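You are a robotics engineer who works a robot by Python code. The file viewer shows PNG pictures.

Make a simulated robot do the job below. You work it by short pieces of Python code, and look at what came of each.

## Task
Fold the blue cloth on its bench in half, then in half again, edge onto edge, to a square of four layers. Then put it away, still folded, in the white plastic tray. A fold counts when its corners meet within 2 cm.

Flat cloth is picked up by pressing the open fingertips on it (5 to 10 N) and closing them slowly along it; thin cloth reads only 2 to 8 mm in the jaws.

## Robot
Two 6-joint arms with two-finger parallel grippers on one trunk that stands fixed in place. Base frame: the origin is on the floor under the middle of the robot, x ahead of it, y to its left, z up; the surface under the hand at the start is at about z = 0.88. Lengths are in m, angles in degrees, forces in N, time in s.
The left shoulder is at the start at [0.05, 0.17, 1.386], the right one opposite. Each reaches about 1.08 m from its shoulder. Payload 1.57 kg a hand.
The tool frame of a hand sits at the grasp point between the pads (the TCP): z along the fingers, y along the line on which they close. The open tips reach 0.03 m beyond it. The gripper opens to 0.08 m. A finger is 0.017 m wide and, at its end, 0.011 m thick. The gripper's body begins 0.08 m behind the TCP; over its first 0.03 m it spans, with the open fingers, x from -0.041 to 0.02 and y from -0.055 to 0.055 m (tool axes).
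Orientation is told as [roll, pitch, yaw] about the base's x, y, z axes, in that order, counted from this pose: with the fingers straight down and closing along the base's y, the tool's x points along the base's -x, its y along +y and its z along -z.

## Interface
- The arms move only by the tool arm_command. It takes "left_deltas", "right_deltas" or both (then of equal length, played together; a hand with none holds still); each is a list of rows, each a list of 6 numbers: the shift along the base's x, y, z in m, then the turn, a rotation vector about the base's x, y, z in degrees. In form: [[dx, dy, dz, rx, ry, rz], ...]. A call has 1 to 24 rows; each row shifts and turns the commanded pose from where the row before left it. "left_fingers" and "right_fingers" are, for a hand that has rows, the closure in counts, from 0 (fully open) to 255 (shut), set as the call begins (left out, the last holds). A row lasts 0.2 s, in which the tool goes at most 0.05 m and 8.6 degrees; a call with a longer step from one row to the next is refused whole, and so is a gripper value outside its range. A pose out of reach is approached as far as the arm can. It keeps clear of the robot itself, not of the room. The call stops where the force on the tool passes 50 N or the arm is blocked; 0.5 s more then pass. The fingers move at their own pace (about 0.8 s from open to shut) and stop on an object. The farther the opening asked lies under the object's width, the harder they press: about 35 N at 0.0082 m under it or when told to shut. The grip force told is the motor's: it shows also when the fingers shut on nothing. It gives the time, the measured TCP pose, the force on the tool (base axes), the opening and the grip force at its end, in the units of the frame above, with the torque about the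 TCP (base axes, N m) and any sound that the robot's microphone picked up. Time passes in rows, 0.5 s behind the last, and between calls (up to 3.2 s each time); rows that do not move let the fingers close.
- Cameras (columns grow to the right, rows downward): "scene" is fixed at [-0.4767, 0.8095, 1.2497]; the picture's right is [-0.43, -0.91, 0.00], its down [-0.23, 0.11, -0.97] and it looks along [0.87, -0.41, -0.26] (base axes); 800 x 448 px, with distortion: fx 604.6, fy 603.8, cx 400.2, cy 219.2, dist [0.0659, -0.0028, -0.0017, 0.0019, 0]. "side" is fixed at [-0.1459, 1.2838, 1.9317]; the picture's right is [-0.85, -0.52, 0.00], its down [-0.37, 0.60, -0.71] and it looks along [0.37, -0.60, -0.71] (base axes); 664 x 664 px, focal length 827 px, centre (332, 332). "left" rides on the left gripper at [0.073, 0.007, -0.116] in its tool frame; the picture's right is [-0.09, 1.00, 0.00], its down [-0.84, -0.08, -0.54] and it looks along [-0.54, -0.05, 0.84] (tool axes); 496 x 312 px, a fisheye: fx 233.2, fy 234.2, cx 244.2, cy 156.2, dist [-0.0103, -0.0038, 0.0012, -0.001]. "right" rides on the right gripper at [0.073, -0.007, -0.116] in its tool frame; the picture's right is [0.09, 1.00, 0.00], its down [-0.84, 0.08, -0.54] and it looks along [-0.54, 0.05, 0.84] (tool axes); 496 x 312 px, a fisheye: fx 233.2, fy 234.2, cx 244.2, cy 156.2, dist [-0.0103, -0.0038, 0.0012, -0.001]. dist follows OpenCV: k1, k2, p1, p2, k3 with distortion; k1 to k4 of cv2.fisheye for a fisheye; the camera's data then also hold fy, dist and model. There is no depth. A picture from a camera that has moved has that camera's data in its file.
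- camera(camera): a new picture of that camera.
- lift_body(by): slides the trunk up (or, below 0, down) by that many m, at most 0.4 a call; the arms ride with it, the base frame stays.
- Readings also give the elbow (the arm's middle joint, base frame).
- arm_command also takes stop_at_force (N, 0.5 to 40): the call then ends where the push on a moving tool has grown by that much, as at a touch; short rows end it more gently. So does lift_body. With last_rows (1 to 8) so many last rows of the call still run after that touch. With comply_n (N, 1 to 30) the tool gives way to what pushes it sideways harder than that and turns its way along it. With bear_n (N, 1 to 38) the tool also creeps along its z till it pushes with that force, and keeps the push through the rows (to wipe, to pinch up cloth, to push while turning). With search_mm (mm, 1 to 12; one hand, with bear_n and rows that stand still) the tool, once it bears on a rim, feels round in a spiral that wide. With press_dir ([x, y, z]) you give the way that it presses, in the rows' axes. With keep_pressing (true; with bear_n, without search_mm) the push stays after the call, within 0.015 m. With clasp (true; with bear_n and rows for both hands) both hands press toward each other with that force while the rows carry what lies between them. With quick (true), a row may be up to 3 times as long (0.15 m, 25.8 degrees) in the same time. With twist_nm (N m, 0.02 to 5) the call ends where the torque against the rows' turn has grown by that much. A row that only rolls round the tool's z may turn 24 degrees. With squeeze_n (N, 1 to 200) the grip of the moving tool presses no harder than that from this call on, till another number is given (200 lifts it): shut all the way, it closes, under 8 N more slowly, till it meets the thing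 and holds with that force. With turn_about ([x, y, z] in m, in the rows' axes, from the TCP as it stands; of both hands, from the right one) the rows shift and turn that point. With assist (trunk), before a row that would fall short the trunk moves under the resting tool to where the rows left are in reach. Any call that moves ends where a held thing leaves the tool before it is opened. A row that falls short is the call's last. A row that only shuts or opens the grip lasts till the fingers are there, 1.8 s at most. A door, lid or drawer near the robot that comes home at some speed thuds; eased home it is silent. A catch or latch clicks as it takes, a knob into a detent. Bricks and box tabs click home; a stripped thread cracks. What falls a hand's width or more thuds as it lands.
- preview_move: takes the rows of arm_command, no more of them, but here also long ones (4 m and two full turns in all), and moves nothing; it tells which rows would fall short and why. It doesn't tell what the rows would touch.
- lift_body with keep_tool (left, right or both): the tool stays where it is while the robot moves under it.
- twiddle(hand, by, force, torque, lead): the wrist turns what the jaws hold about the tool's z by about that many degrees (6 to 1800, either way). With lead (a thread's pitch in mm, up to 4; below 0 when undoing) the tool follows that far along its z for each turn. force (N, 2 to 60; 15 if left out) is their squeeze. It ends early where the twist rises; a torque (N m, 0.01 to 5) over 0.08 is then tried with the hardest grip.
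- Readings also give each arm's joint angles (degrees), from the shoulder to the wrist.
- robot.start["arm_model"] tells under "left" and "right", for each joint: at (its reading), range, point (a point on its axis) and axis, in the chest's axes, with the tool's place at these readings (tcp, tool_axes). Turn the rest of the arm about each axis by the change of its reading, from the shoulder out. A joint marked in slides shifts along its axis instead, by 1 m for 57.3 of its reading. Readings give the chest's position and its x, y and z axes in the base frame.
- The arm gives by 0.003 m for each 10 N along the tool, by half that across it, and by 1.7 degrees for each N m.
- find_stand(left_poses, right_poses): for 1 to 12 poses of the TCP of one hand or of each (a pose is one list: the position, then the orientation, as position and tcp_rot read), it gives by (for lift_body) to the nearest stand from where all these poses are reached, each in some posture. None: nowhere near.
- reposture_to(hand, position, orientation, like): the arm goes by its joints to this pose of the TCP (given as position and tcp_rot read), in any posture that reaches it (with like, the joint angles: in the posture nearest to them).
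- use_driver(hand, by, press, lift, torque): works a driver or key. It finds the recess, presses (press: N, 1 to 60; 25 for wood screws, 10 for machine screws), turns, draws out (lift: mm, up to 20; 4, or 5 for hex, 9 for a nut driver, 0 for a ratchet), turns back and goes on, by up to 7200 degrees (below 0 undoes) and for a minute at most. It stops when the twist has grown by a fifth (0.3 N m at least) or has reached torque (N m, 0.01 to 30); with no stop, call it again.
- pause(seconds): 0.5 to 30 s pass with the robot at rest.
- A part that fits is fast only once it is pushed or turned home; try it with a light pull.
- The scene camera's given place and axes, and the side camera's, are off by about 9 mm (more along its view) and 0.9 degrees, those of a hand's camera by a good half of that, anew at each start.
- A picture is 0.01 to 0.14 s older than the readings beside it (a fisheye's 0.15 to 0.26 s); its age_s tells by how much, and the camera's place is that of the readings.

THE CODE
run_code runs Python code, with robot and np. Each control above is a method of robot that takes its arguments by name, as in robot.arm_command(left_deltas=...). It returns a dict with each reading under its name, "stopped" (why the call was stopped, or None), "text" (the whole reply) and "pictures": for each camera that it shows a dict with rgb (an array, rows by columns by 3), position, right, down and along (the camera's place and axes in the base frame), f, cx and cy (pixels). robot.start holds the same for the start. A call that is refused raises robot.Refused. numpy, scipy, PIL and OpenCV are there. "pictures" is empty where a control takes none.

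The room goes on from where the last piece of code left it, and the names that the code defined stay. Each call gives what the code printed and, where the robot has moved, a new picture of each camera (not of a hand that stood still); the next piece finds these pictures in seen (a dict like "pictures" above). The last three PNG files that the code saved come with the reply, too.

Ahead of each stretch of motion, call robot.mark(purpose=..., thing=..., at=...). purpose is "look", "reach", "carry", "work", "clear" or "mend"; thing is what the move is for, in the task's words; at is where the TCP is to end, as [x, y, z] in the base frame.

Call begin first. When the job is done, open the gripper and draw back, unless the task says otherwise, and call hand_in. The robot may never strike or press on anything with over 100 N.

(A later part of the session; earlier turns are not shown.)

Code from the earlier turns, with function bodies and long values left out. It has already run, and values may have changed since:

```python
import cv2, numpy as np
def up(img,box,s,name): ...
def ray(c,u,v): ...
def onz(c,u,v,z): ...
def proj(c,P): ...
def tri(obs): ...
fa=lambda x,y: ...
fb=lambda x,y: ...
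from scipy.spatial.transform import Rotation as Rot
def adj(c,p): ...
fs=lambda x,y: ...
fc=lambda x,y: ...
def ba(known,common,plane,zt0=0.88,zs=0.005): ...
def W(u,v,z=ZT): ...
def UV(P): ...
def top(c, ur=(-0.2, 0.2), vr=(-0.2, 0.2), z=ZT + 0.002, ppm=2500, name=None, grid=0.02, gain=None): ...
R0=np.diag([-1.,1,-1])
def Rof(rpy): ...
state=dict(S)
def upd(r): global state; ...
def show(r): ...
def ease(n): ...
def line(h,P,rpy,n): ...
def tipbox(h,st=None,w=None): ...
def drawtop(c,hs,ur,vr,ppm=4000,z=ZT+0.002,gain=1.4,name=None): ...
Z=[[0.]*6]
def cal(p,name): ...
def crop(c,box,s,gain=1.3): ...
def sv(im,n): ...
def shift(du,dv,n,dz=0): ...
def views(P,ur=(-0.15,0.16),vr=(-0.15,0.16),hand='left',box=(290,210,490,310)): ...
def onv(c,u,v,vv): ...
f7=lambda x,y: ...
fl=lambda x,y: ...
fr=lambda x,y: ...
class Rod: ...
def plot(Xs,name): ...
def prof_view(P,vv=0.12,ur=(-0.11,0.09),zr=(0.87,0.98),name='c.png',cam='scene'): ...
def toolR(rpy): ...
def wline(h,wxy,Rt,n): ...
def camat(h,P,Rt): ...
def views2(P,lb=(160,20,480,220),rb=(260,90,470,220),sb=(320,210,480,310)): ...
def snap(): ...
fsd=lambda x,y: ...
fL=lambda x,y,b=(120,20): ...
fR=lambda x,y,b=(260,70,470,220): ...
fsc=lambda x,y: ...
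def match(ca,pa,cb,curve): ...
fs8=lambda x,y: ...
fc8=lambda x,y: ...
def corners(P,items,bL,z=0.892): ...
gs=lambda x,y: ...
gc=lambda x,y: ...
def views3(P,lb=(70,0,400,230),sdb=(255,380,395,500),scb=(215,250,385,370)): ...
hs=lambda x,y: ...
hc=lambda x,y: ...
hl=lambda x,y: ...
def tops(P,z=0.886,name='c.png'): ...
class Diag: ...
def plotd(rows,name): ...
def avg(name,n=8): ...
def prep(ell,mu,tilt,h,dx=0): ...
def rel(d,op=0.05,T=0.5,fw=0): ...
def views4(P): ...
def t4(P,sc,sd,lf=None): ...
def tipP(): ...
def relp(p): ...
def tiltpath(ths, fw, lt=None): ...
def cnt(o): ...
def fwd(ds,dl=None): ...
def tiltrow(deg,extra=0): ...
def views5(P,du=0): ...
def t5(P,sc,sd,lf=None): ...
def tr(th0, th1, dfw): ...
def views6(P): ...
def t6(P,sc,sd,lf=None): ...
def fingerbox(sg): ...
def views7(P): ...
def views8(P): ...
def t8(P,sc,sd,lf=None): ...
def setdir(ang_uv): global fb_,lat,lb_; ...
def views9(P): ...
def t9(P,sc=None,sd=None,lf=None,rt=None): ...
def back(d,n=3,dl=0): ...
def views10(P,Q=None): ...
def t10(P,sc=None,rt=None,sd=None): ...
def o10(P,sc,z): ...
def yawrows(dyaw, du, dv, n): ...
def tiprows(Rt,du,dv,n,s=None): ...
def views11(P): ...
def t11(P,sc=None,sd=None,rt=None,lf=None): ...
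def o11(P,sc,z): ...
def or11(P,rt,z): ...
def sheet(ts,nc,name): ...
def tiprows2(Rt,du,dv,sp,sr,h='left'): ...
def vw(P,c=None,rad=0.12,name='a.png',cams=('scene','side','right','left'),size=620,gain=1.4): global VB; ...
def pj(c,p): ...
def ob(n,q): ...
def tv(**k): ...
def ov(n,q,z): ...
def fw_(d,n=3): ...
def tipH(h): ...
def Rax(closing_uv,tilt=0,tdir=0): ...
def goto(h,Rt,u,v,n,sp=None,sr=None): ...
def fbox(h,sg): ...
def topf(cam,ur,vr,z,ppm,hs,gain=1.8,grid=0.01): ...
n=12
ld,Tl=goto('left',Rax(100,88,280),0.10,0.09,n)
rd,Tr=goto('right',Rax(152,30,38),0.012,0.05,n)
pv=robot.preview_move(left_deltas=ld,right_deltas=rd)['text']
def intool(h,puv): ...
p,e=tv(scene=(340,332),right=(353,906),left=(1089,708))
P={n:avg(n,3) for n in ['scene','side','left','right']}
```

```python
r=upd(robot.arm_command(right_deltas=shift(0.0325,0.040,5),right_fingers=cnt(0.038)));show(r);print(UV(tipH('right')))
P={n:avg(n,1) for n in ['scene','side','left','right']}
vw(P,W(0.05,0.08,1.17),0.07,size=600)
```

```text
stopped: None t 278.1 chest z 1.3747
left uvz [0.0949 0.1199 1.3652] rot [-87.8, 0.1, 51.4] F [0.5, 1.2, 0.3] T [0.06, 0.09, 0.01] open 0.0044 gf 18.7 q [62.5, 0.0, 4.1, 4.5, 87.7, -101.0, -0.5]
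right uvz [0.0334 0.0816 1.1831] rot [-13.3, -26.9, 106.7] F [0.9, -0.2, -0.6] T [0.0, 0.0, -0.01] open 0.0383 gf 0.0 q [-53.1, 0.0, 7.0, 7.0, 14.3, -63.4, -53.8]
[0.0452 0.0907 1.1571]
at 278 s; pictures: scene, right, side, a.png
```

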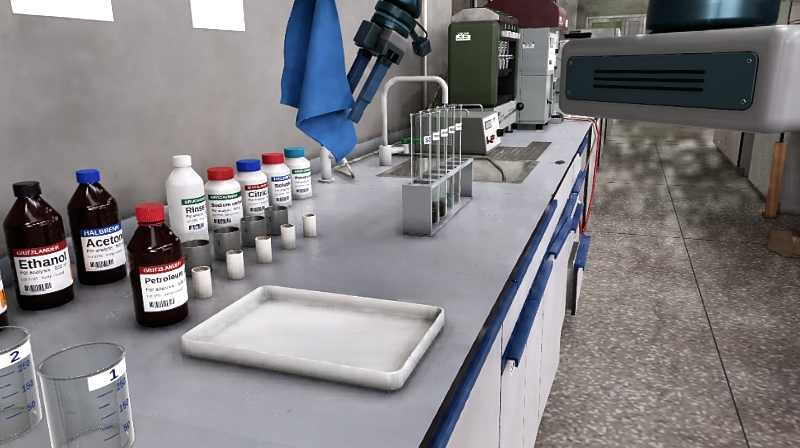

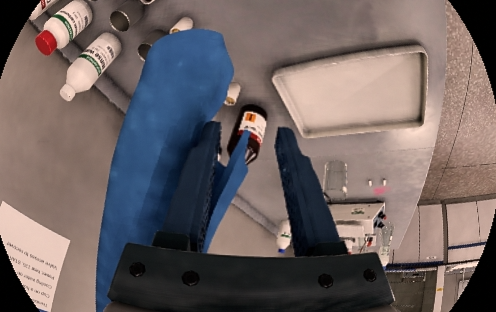

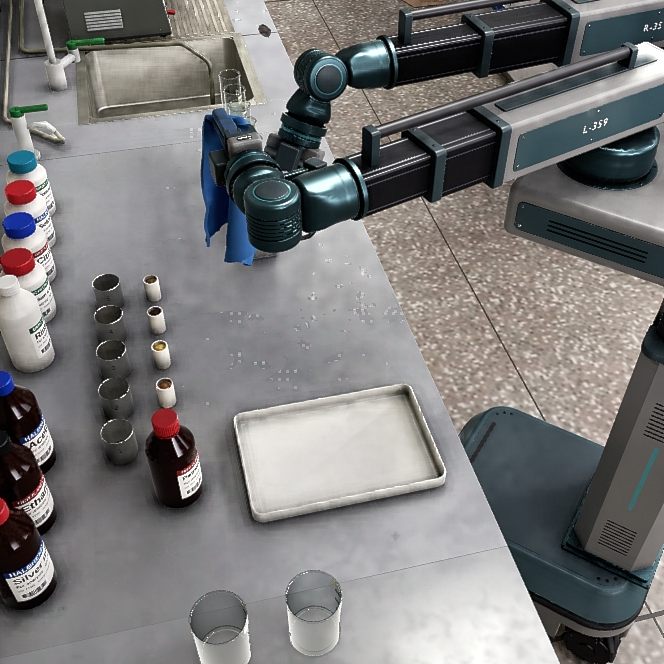

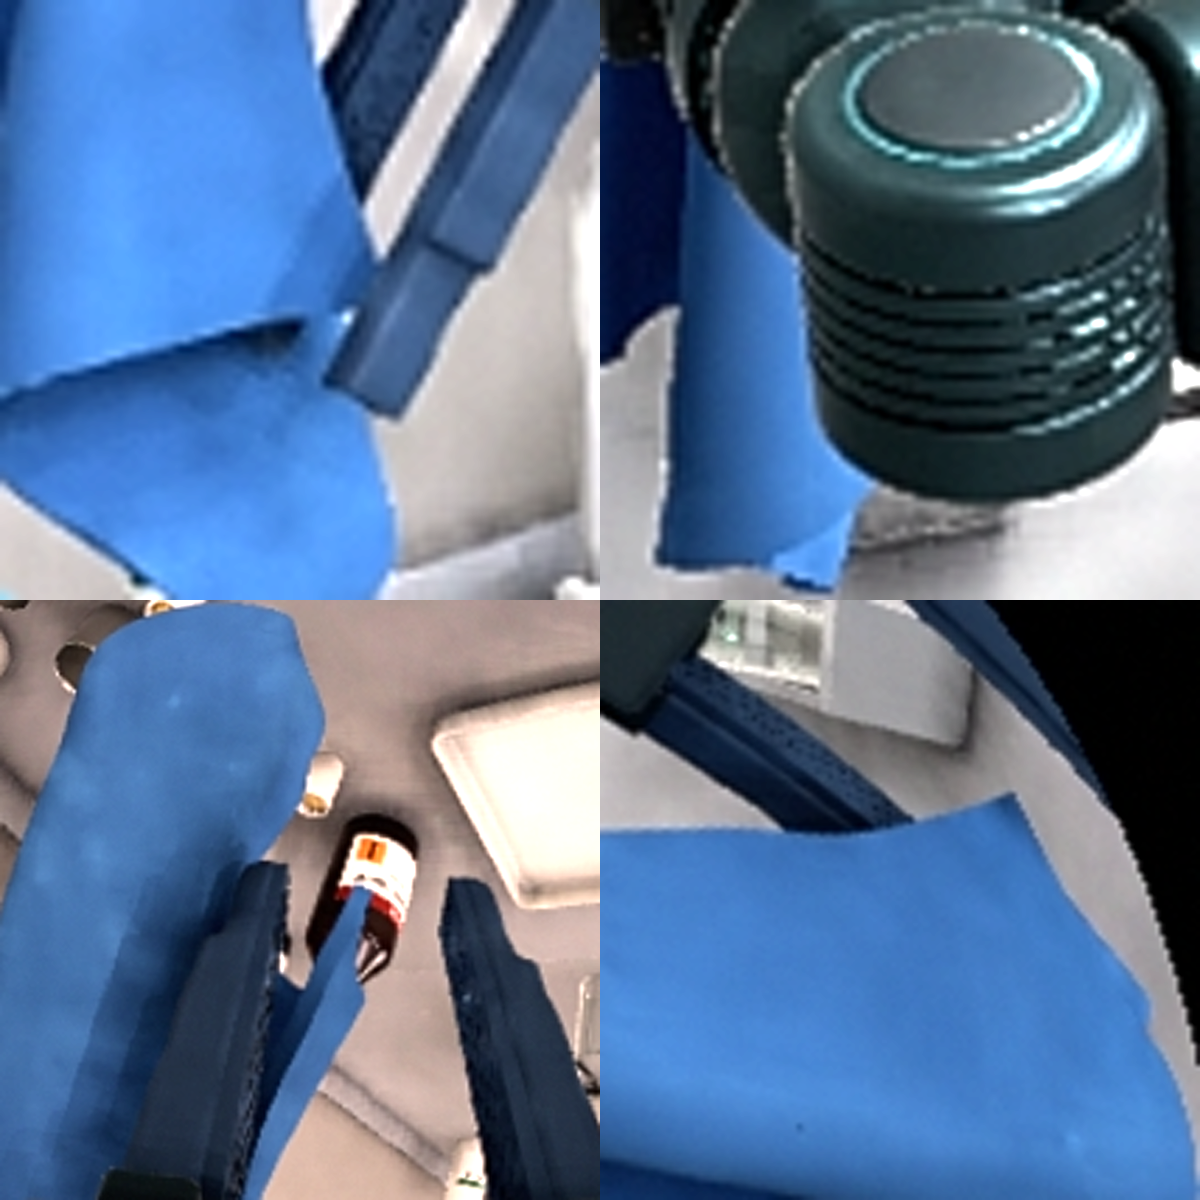

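```python
p,e=tv(right=(362,888),left=(1014,793));print(p,e,intool('right',p))
r=upd(robot.arm_command(right_deltas=Z,right_fingers=255,squeeze_n=22));show(r)
P={n:avg(n,1) for n in ['scene','side','left','right']}
vw(P,W(0.05,0.08,1.17),0.07,size=500)
```

```text
[0.0297 0.0743 1.1724] [0.0007, 0.0007] [ 0.0121  0.0017 -0.0244]
stopped: None t 280.6 chest z 1.3747
left uvz [0.0948 0.12   1.3652] rot [-87.8, 0.1, 51.4] F [0.5, -0.1, -1.1] T [0.09, 0.05, 0.0] open 0.0044 gf 18.8 q [62.5, 0.0, 4.1, 4.5, 87.7, -101.0, -0.5]
right uvz [0.0338 0.0814 1.1832] rot [-13.1, -27.1, 106.7] F [0.7, 0.4, -0.4] T [0.0, 0.01, 0.01] open 0.0026 gf 22.1 q [-53.0, 0.0, 7.0, 7.0, 14.5, -63.5, -53.9]
at 281 s; pictures: scene, right, side, a.png
```

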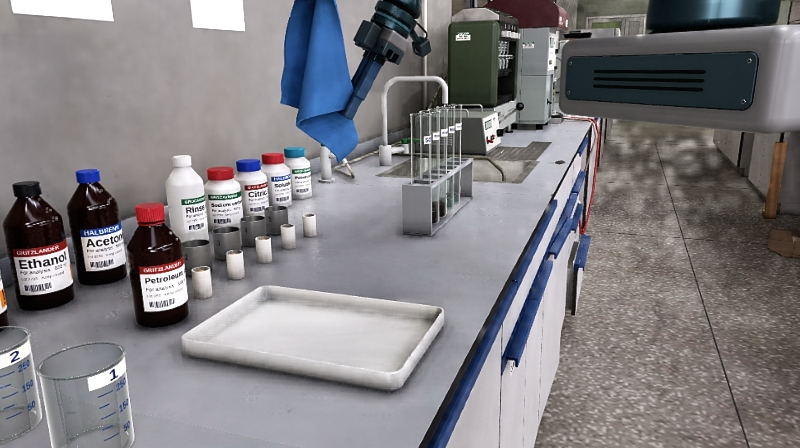

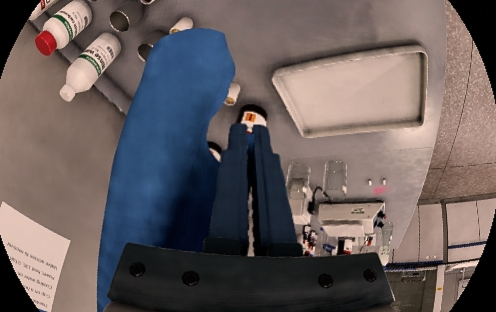

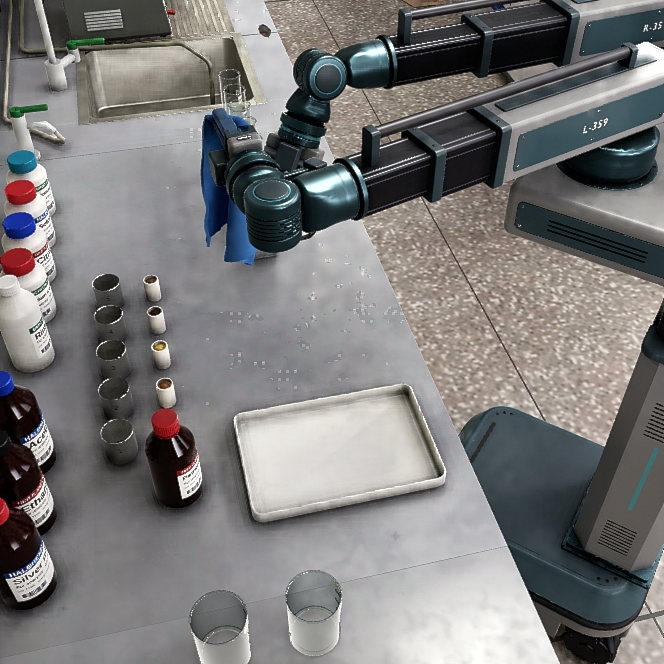

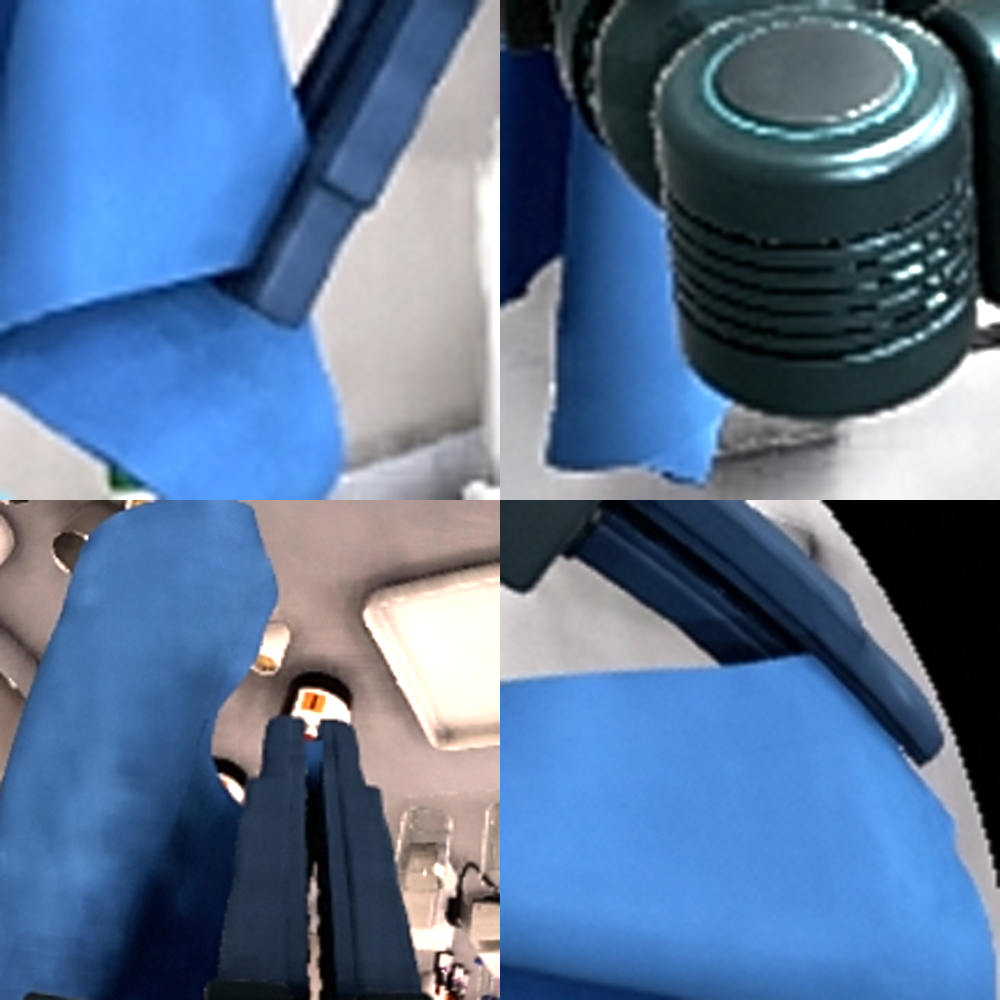

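```python
def poseat(h,Rt,k):
    r0=Rof(state[h+'_tcp_rot']);p0=np.array(state[h+'_position']);wz=(p0-0.22*(r0.as_matrix()@R0)[:,2])[2]
    r=Rot.from_rotvec((Rt*r0.inv()).as_rotvec()*k)*r0;M=r.as_matrix()@R0
    return r,M,wz+0.25*M[2,2]
def rows_from(h,tips,rs):
    Pp=[t-0.03*(r.as_matrix()@R0)[:,2] for t,r in zip(tips,rs)]
    return [list(map(float,[*(Pp[i+1]-Pp[i]),*np.degrees((rs[i+1]*rs[i].inv()).as_rotvec())])) for i in range(len(Pp)-1)]
n=22;s=ease(n)
RL=Rax(145,22,270);RR=Rax(165,22,270)
tr0=tipH('right');tl0=tipH('left');tr1=W(0.135,-0.045)
def ctop(t,M): return t-0.045*M[:,2]-0.0085*M[:,0]
c0=ctop(tr0,poseat('right',RR,0)[1]);d0=np.linalg.norm(tl0-c0);e0=UV(tl0)-UV(c0);ph0=np.arctan2(e0[1],e0[0]);print(d0,np.degrees(ph0))
TL=[];TR=[];RLs=[];RRs=[]
for k in s:
    rr,Mr,zr=poseat('right',RR,k);rl,Ml,zl=poseat('left',RL,k)
    t=tr0+(tr1-tr0)*k;t[2]=zr;c=ctop(t,Mr)
    d=d0+(0.158-d0)*min(1,k*2.5)
    rho=np.sqrt(max(d*d-(zl-c[2])**2,0.069**2));ph=ph0+(np.pi/2-ph0)*min(1,1-(1-k)**2)
    cu=UV(c);TL.append(W(cu[0]+rho*np.cos(ph),cu[1]+rho*np.sin(ph),zl));TR.append(t);RLs.append(rl);RRs.append(rr)
for i in range(0,n+1,2): print(UV(TL[i]),UV(TR[i]),round(float(np.linalg.norm(TL[i]-ctop(TR[i],RRs[i].as_matrix()@R0))),3))
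ld=rows_from('left',TL,RLs);rd=rows_from('right',TR,RRs)
print(robot.preview_move(left_deltas=ld,right_deltas=rd)['text'])
```

```text
0.1780138567138323 5.619914318393746
[0.1    0.0904 1.364 ] [0.0455 0.0907 1.1572] 0.178
[0.1196 0.0995 1.3485] [0.0505 0.0831 1.152 ] 0.175
[0.1371 0.1152 1.3274] [0.0572 0.0729 1.1457] 0.171
[0.1471 0.1348 1.3015] [0.0654 0.0605 1.1393] 0.167
[0.1476 0.1528 1.2726] [0.0749 0.0462 1.1336] 0.162
[0.1418 0.1653 1.2429] [0.085  0.0307 1.1296] 0.158
[0.1343 0.1715 1.2148] [0.0955 0.0149 1.1278] 0.158
[0.1279 0.1688 1.1904] [ 0.1057 -0.0005  1.1283] 0.158
[0.1258 0.1605 1.171 ] [ 0.1151 -0.0148  1.1307] 0.158
[0.1277 0.1501 1.1568] [ 0.1233 -0.0273  1.1344] 0.158
[0.1322 0.1404 1.1475] [ 0.13   -0.0375  1.1385] 0.158
[0.1372 0.1326 1.1418] [ 0.135  -0.045   1.1422] 0.158
every row is in reach
at 281 s; pictures: scene, side
```

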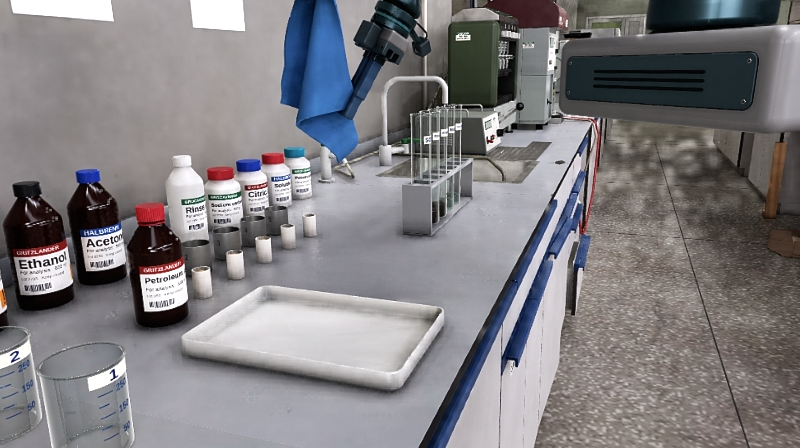

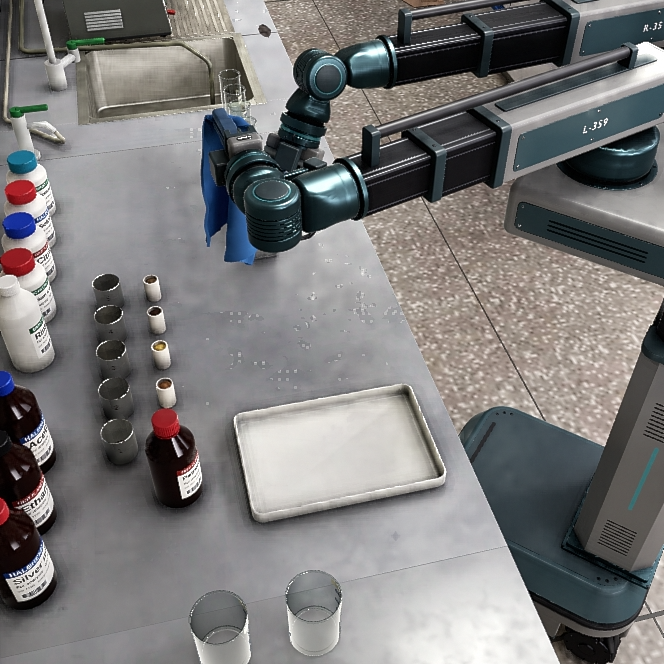

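```python
robot.mark(purpose="mend",thing="blue cloth",at=[float(x) for x in W(0.137,0.144,1.17)])
r=upd(robot.arm_command(left_deltas=ld,right_deltas=rd));show(r);print(UV(tipH('left')),UV(tipH('right')))
P={n:avg(n,1) for n in ['scene','side','left','right']}
vw(P,W(0.135,0.045,1.04),0.2,size=700)
```

```text
stopped: None t 285.9 chest z 1.3747
left uvz [0.1362 0.1432 1.1701] rot [-13.4, 17.9, 94.3] F [0.3, -0.4, 0.5] T [0.0, -0.03, -0.01] open 0.0041 gf 19.3 q [49.8, 0.0, 5.6, 5.9, 22.0, -92.8, 47.1]
right uvz [ 0.1341 -0.0362  1.1691] rot [-6.5, 21.1, 115.0] F [0.1, 0.5, 0.4] T [0.02, -0.04, -0.04] open 0.0026 gf 21.2 q [-52.8, 0.0, 12.4, 12.4, -21.6, -93.8, -64.1]
[0.1364 0.1318 1.1423] [ 0.1343 -0.0475  1.1413]
at 286 s; pictures: scene, right, left, side, a.png
```

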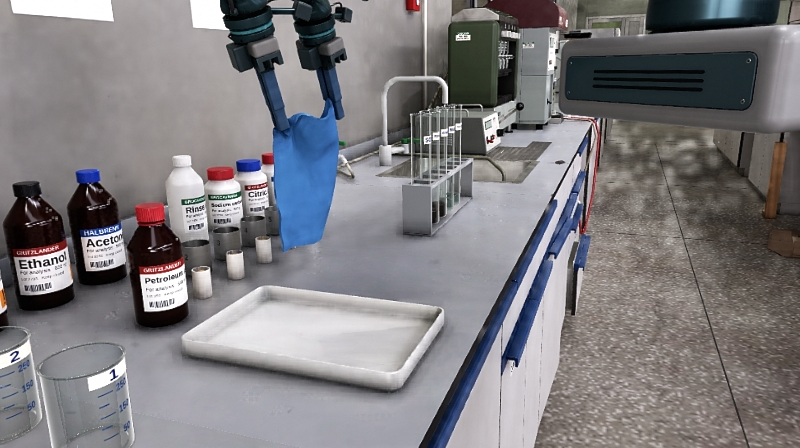

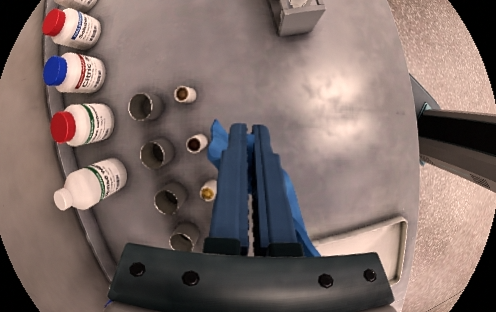

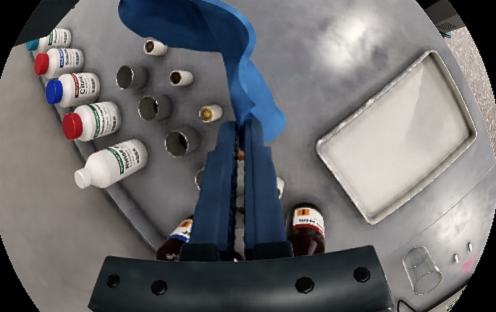

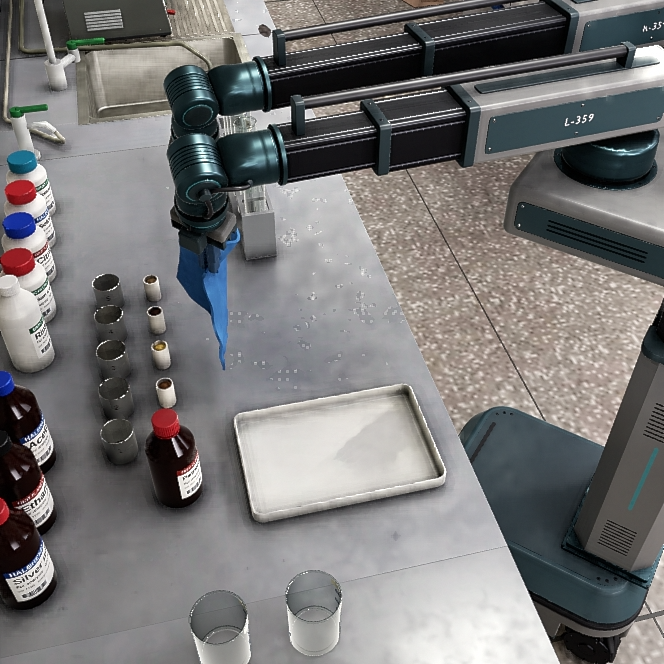

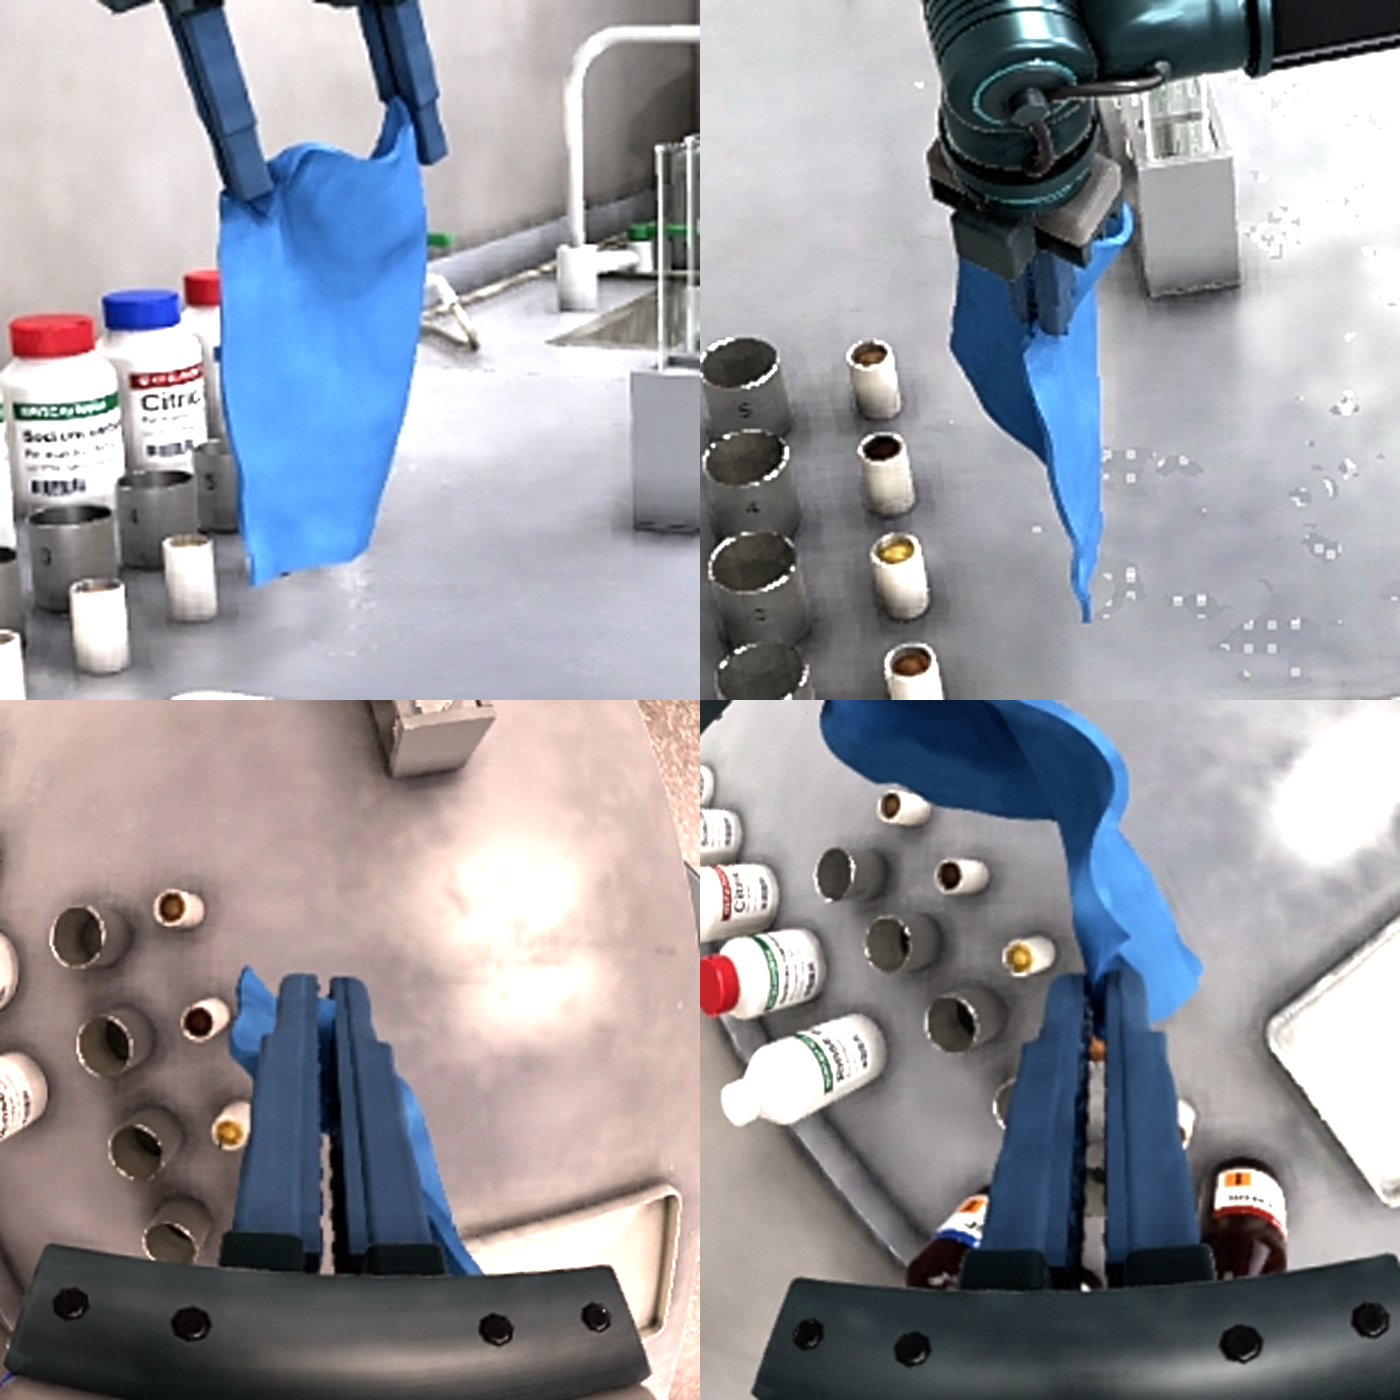

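```python
print(tv(scene=(253,585),side=(1087,622)),tv(scene=(365,548),right=(245,965)))
def both(dul,dvl,dur,dvr,n,**k):
    return upd(robot.arm_command(left_deltas=shift(dul,dvl,n),right_deltas=shift(dur,dvr,n),**k))
robot.mark(purpose="mend",thing="blue cloth",at=[float(x) for x in W(-0.06,0.145,0.93)])
r=both(0.004,0.004,0.004,-0.006,2);show(r)
r=upd(robot.lift_body(by=-0.058));show(r)
r=both(-0.04,0,-0.04,0,4)
r=upd(robot.lift_body(by=-0.04))
r=both(-0.05,0,-0.05,0,4);show(r);print(UV(tipH('left')),UV(tipH('right')))
P={n:avg(n,2) for n in ['scene','side','left','right']}
vw(P,W(0.09,0.045,0.96),0.2,size=700)
```

```text
(array([0.1328, 0.1572, 0.9362]), [0.0001, 0.0001]) (array([ 0.2013, -0.0572,  0.8885]), [0.005, 0.005])
stopped: None t 287.5 chest z 1.3747
left uvz [0.1427 0.147  1.1699] rot [-13.4, 17.8, 94.2] F [-0.3, -0.2, 0.2] T [-0.03, 0.0, 0.02] open 0.0041 gf 19.2 q [50.1, 0.0, 5.7, 6.0, 21.9, -92.9, 46.8]
right uvz [ 0.1381 -0.0407  1.1683] rot [-6.5, 21.1, 115.0] F [0.7, 0.0, -0.5] T [0.05, 0.0, -0.07] open 0.0026 gf 21.6 q [-52.3, 0.0, 12.5, 12.5, -21.7, -93.6, -64.5]
stopped: None t 288.9 chest z 1.317
left uvz [0.1423 0.1469 1.1102] rot [-13.4, 17.8, 94.2] F [0.4, 0.0, -0.6] T [0.04, -0.04, 0.01] open 0.0041 gf 19.2 q [50.1, 0.0, 5.7, 6.0, 21.9, -92.9, 46.8]
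right uvz [ 0.14   -0.039   1.1107] rot [-6.5, 21.1, 115.0] F [0.1, 0.1, -0.7] T [0.03, -0.05, -0.07] open 0.0026 gf 21.7 q [-52.4, 0.0, 12.5, 12.5, -21.7, -93.7, -64.5]
stopped: None t 293.2 chest z 1.2762
left uvz [0.0497 0.1472 1.0719] rot [-13.4, 17.8, 94.2] F [-0.4, 0.6, 0.9] T [0.03, -0.04, 0.0] open 0.0041 gf 19.1 q [51.6, 0.0, 3.1, 3.5, 21.9, -93.5, 45.4]
right uvz [ 0.0485 -0.0393  1.0727] rot [-6.5, 21.1, 114.9] F [0.5, 0.8, -0.3] T [0.03, -0.02, -0.07] open 0.0026 gf 21.5 q [-53.7, 0.0, 10.0, 10.0, -21.6, -94.2, -63.2]
[0.0498 0.1359 1.0441] [ 0.0487 -0.0506  1.0449]
at 293 s; pictures: scene, right, left, side, a.png
```

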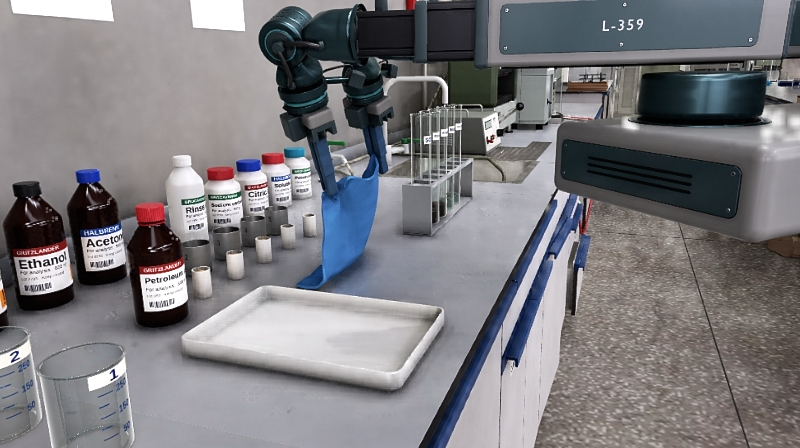

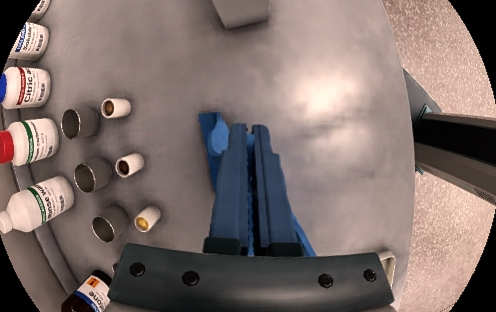

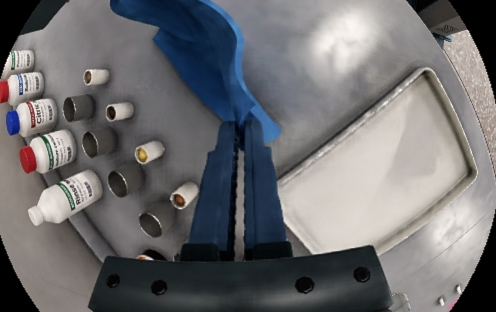

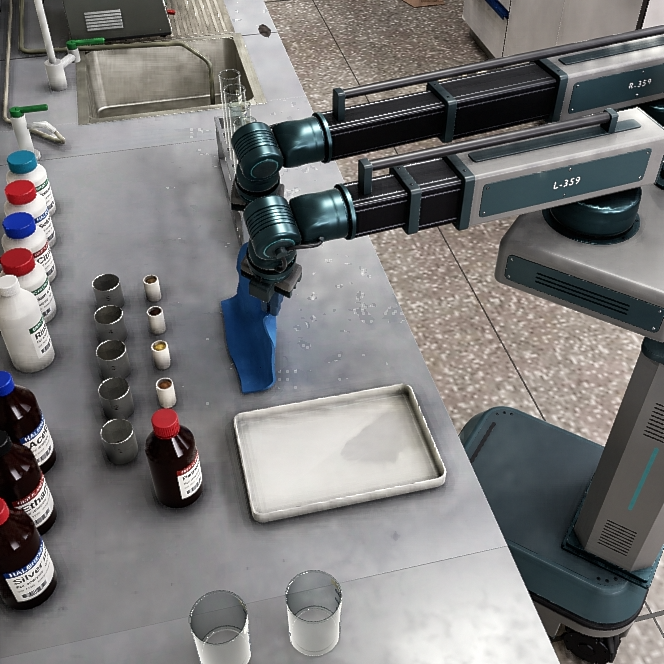

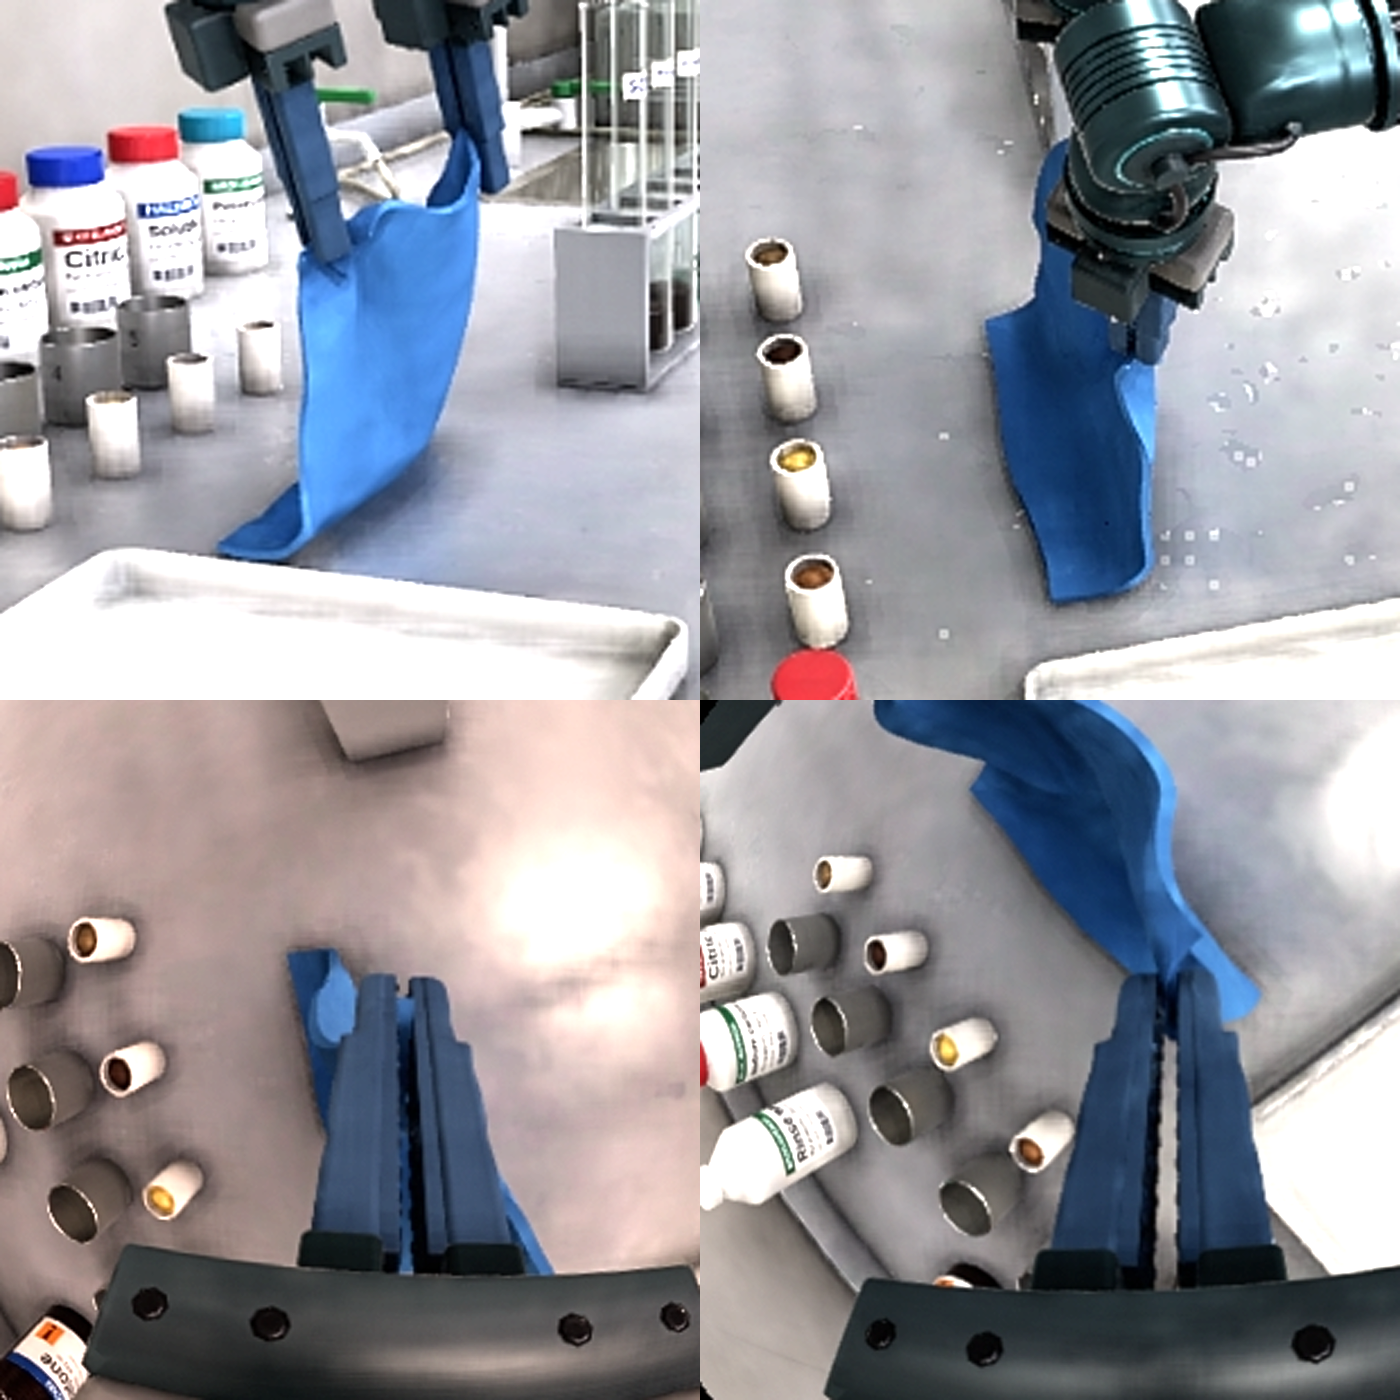

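```python
def go2(RL,pl,RR,pr,n,**k):
    ld,Tl=goto('left',RL,*pl,n);rd,Tr=goto('right',RR,*pr,n)
    pv=robot.preview_move(left_deltas=ld,right_deltas=rd)['text']
    if 'every row' not in pv: print(pv);raise RuntimeError('reach')
    return upd(robot.arm_command(left_deltas=ld,right_deltas=rd,**k))
r=upd(robot.lift_body(by=-0.05))
r=go2(Rax(142,23,262),(0.003,0.129),Rax(158,23,282),(0.001,-0.058),4)
r=upd(robot.lift_body(by=-0.05))
r=go2(Rax(138,25,252),(-0.045,0.124),Rax(150,25,294),(-0.05,-0.064),4);show(r)
r=upd(robot.lift_body(by=-0.04))
r=go2(Rax(135,25,250),(-0.08,0.123),Rax(145,25,300),(-0.088,-0.066),4);show(r);print(UV(tipH('left')),UV(tipH('right')))
P={n:avg(n,2) for n in ['scene','side','left','right']}
vw(P,W(0.0,0.04,0.9),0.2,size=700)
```

```text
stopped: None t 298.7 chest z 1.176
left uvz [-0.0422  0.1353  0.9759] rot [-10.9, 22.5, 87.4] F [-0.7, -0.9, 0.7] T [-0.01, -0.05, 0.05] open 0.0041 gf 18.9 q [52.3, 0.0, 1.4, 1.7, 22.2, -101.4, 39.5]
right uvz [-0.0547 -0.0514  0.9751] rot [-20.8, 14.1, 98.6] F [-0.3, -0.2, -0.7] T [-0.01, 0.04, 0.03] open 0.0026 gf 21.1 q [-55.5, 0.0, 6.0, 6.0, -24.5, -85.7, -44.7]
stopped: None t 301.1 chest z 1.1359
left uvz [-0.0739  0.1339  0.9375] rot [-11.0, 22.8, 84.4] F [0.4, 0.8, 0.5] T [0.0, -0.03, 0.05] open 0.0041 gf 18.8 q [52.7, 0.0, 0.5, 0.9, 21.8, -102.9, 36.4]
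right uvz [-0.0961 -0.0527  0.9369] rot [-23.1, 10.6, 94.4] F [-0.3, 0.5, 0.5] T [0.0, 0.0, 0.03] open 0.0026 gf 21.7 q [-56.3, 0.0, 4.6, 4.6, -24.5, -83.6, -38.9]
[-0.0783  0.122   0.9104] [-0.0897 -0.0639  0.9098]
at 301 s; pictures: scene, right, left, side, a.png
```

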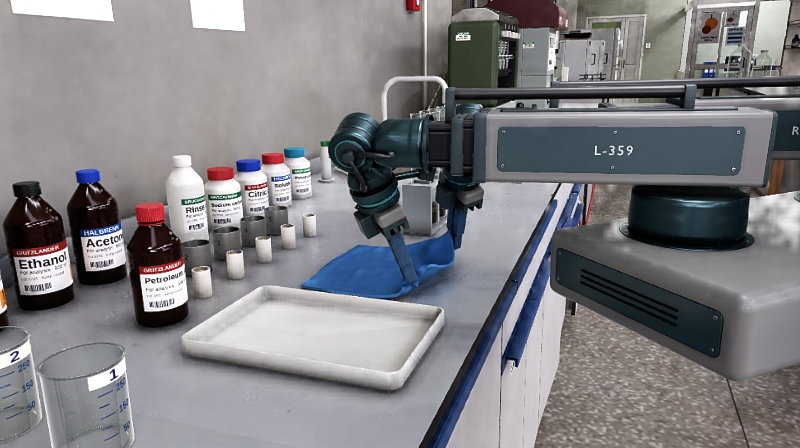

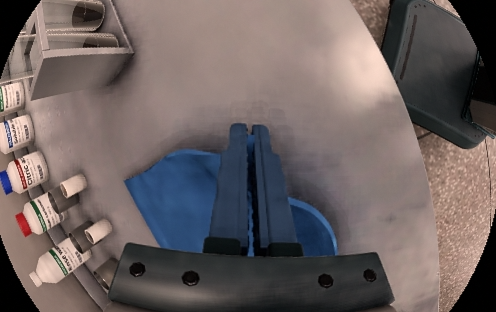

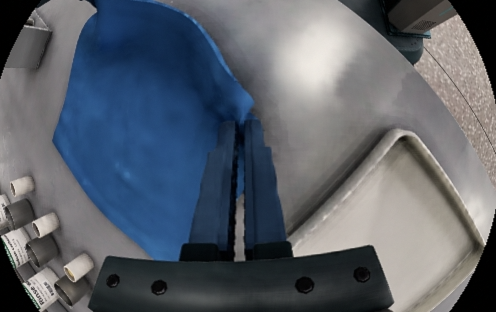

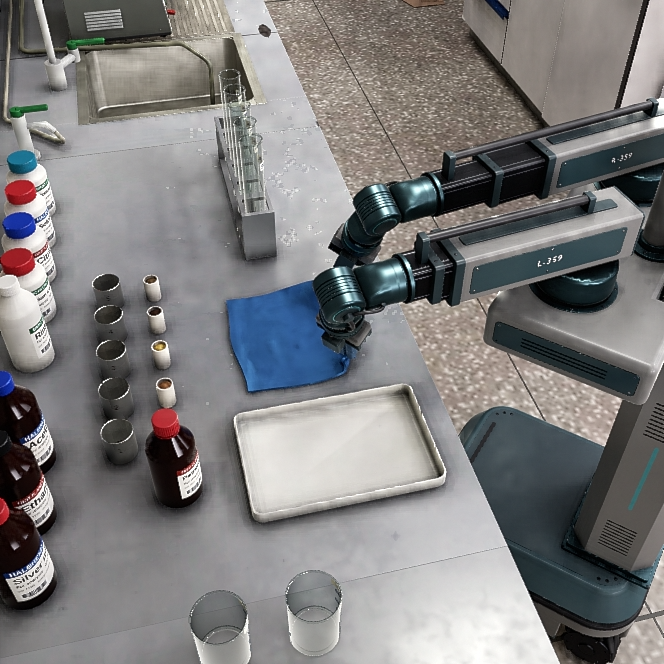

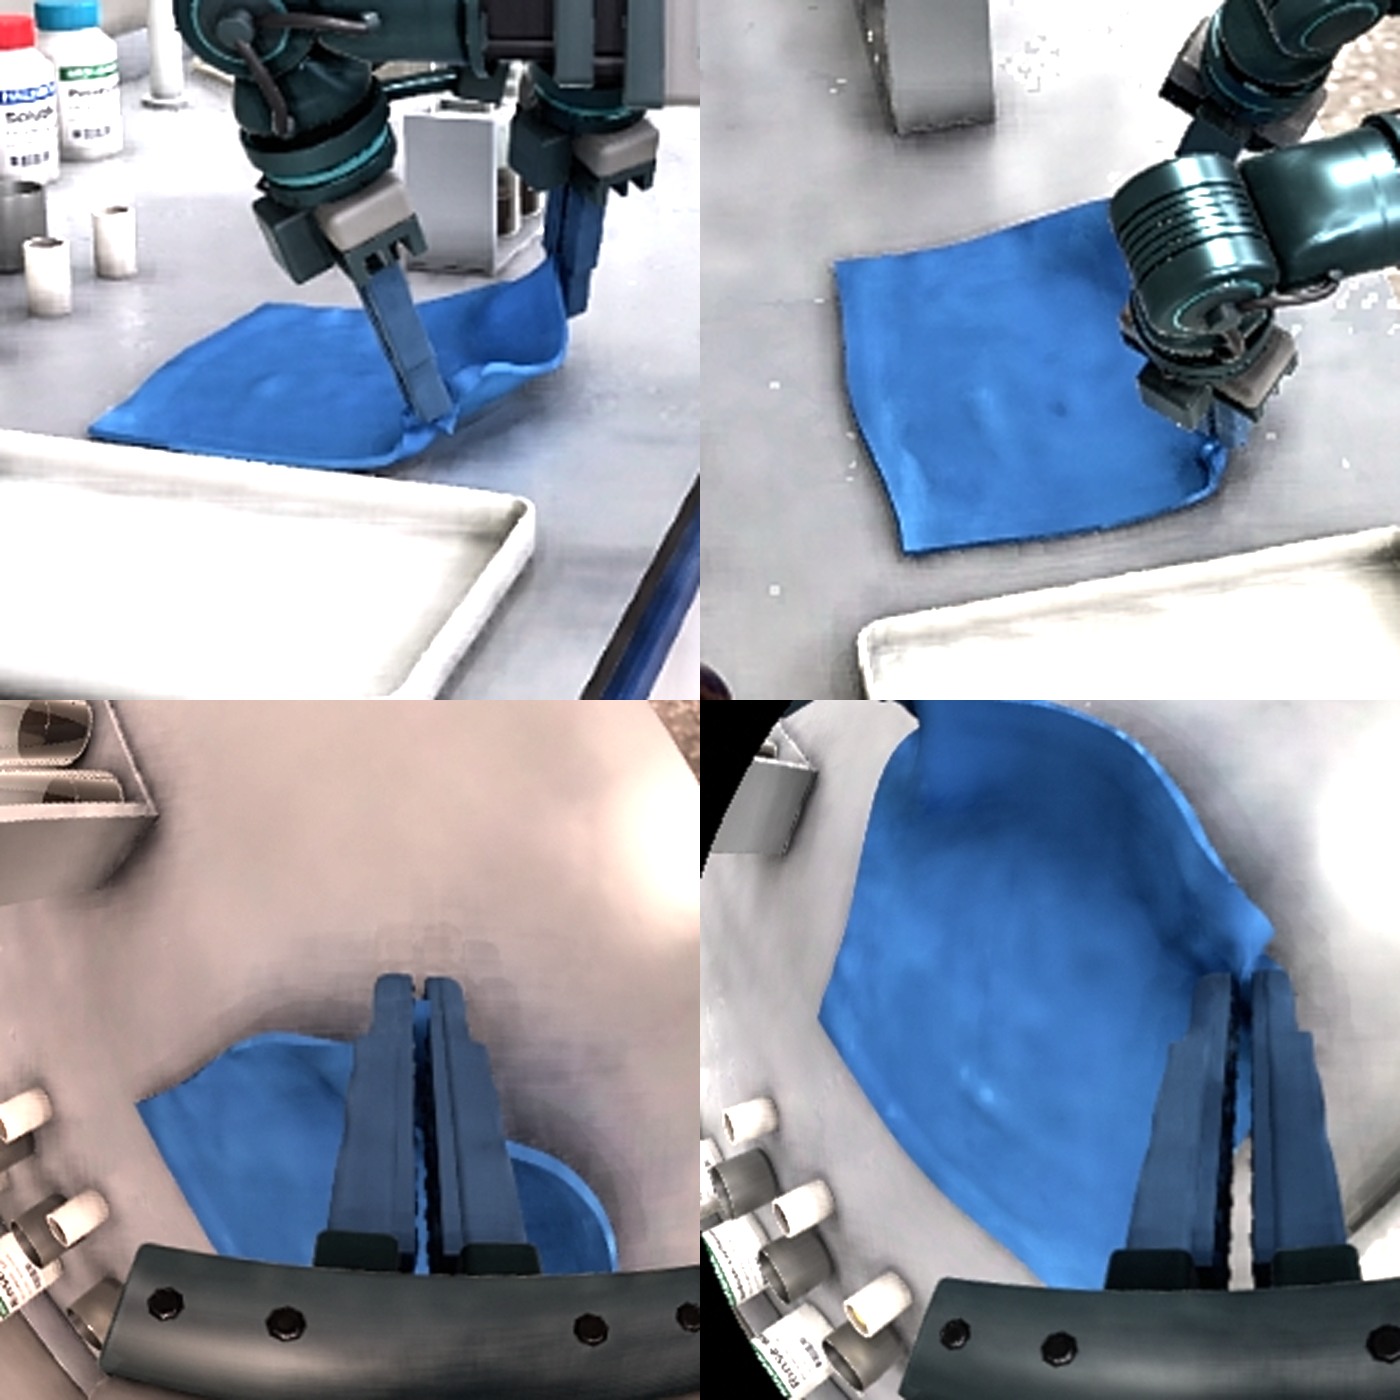

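```python
print(ov('side',(905,552),0.882),ov('side',(836,262),0.882))
r=upd(robot.lift_body(by=-0.017))
r=go2(Rax(135,25,250),(-0.098,0.137),Rax(140,25,310),(-0.108,-0.066),3);show(r);print(UV(tipH('left')),UV(tipH('right')))
P={n:avg(n,2) for n in ['scene','side','left','right']}
vw(P,W(-0.06,0.04,0.9),0.16,size=700)
```

```text
[0.0972 0.1611 0.882 ] [ 0.1138 -0.076   0.882 ]
stopped: None t 303.0 chest z 1.1192
left uvz [-0.0947  0.1484  0.9185] rot [-10.9, 22.6, 84.2] F [0.0, 0.8, 2.8] T [-0.03, -0.09, 0.06] open 0.0041 gf 19.1 q [55.2, 0.0, 0.1, 0.4, 21.2, -103.7, 33.9]
right uvz [-0.1157 -0.057   0.9193] rot [-24.8, 3.9, 90.3] F [0.5, -0.1, 0.1] T [-0.05, -0.01, 0.0] open 0.0026 gf 21.9 q [-55.8, 0.0, 3.5, 3.6, -22.8, -79.2, -33.3]
[-0.0992  0.1366  0.8913] [-0.1075 -0.0667  0.8921]
at 303 s; pictures: scene, right, left, side, a.png
```

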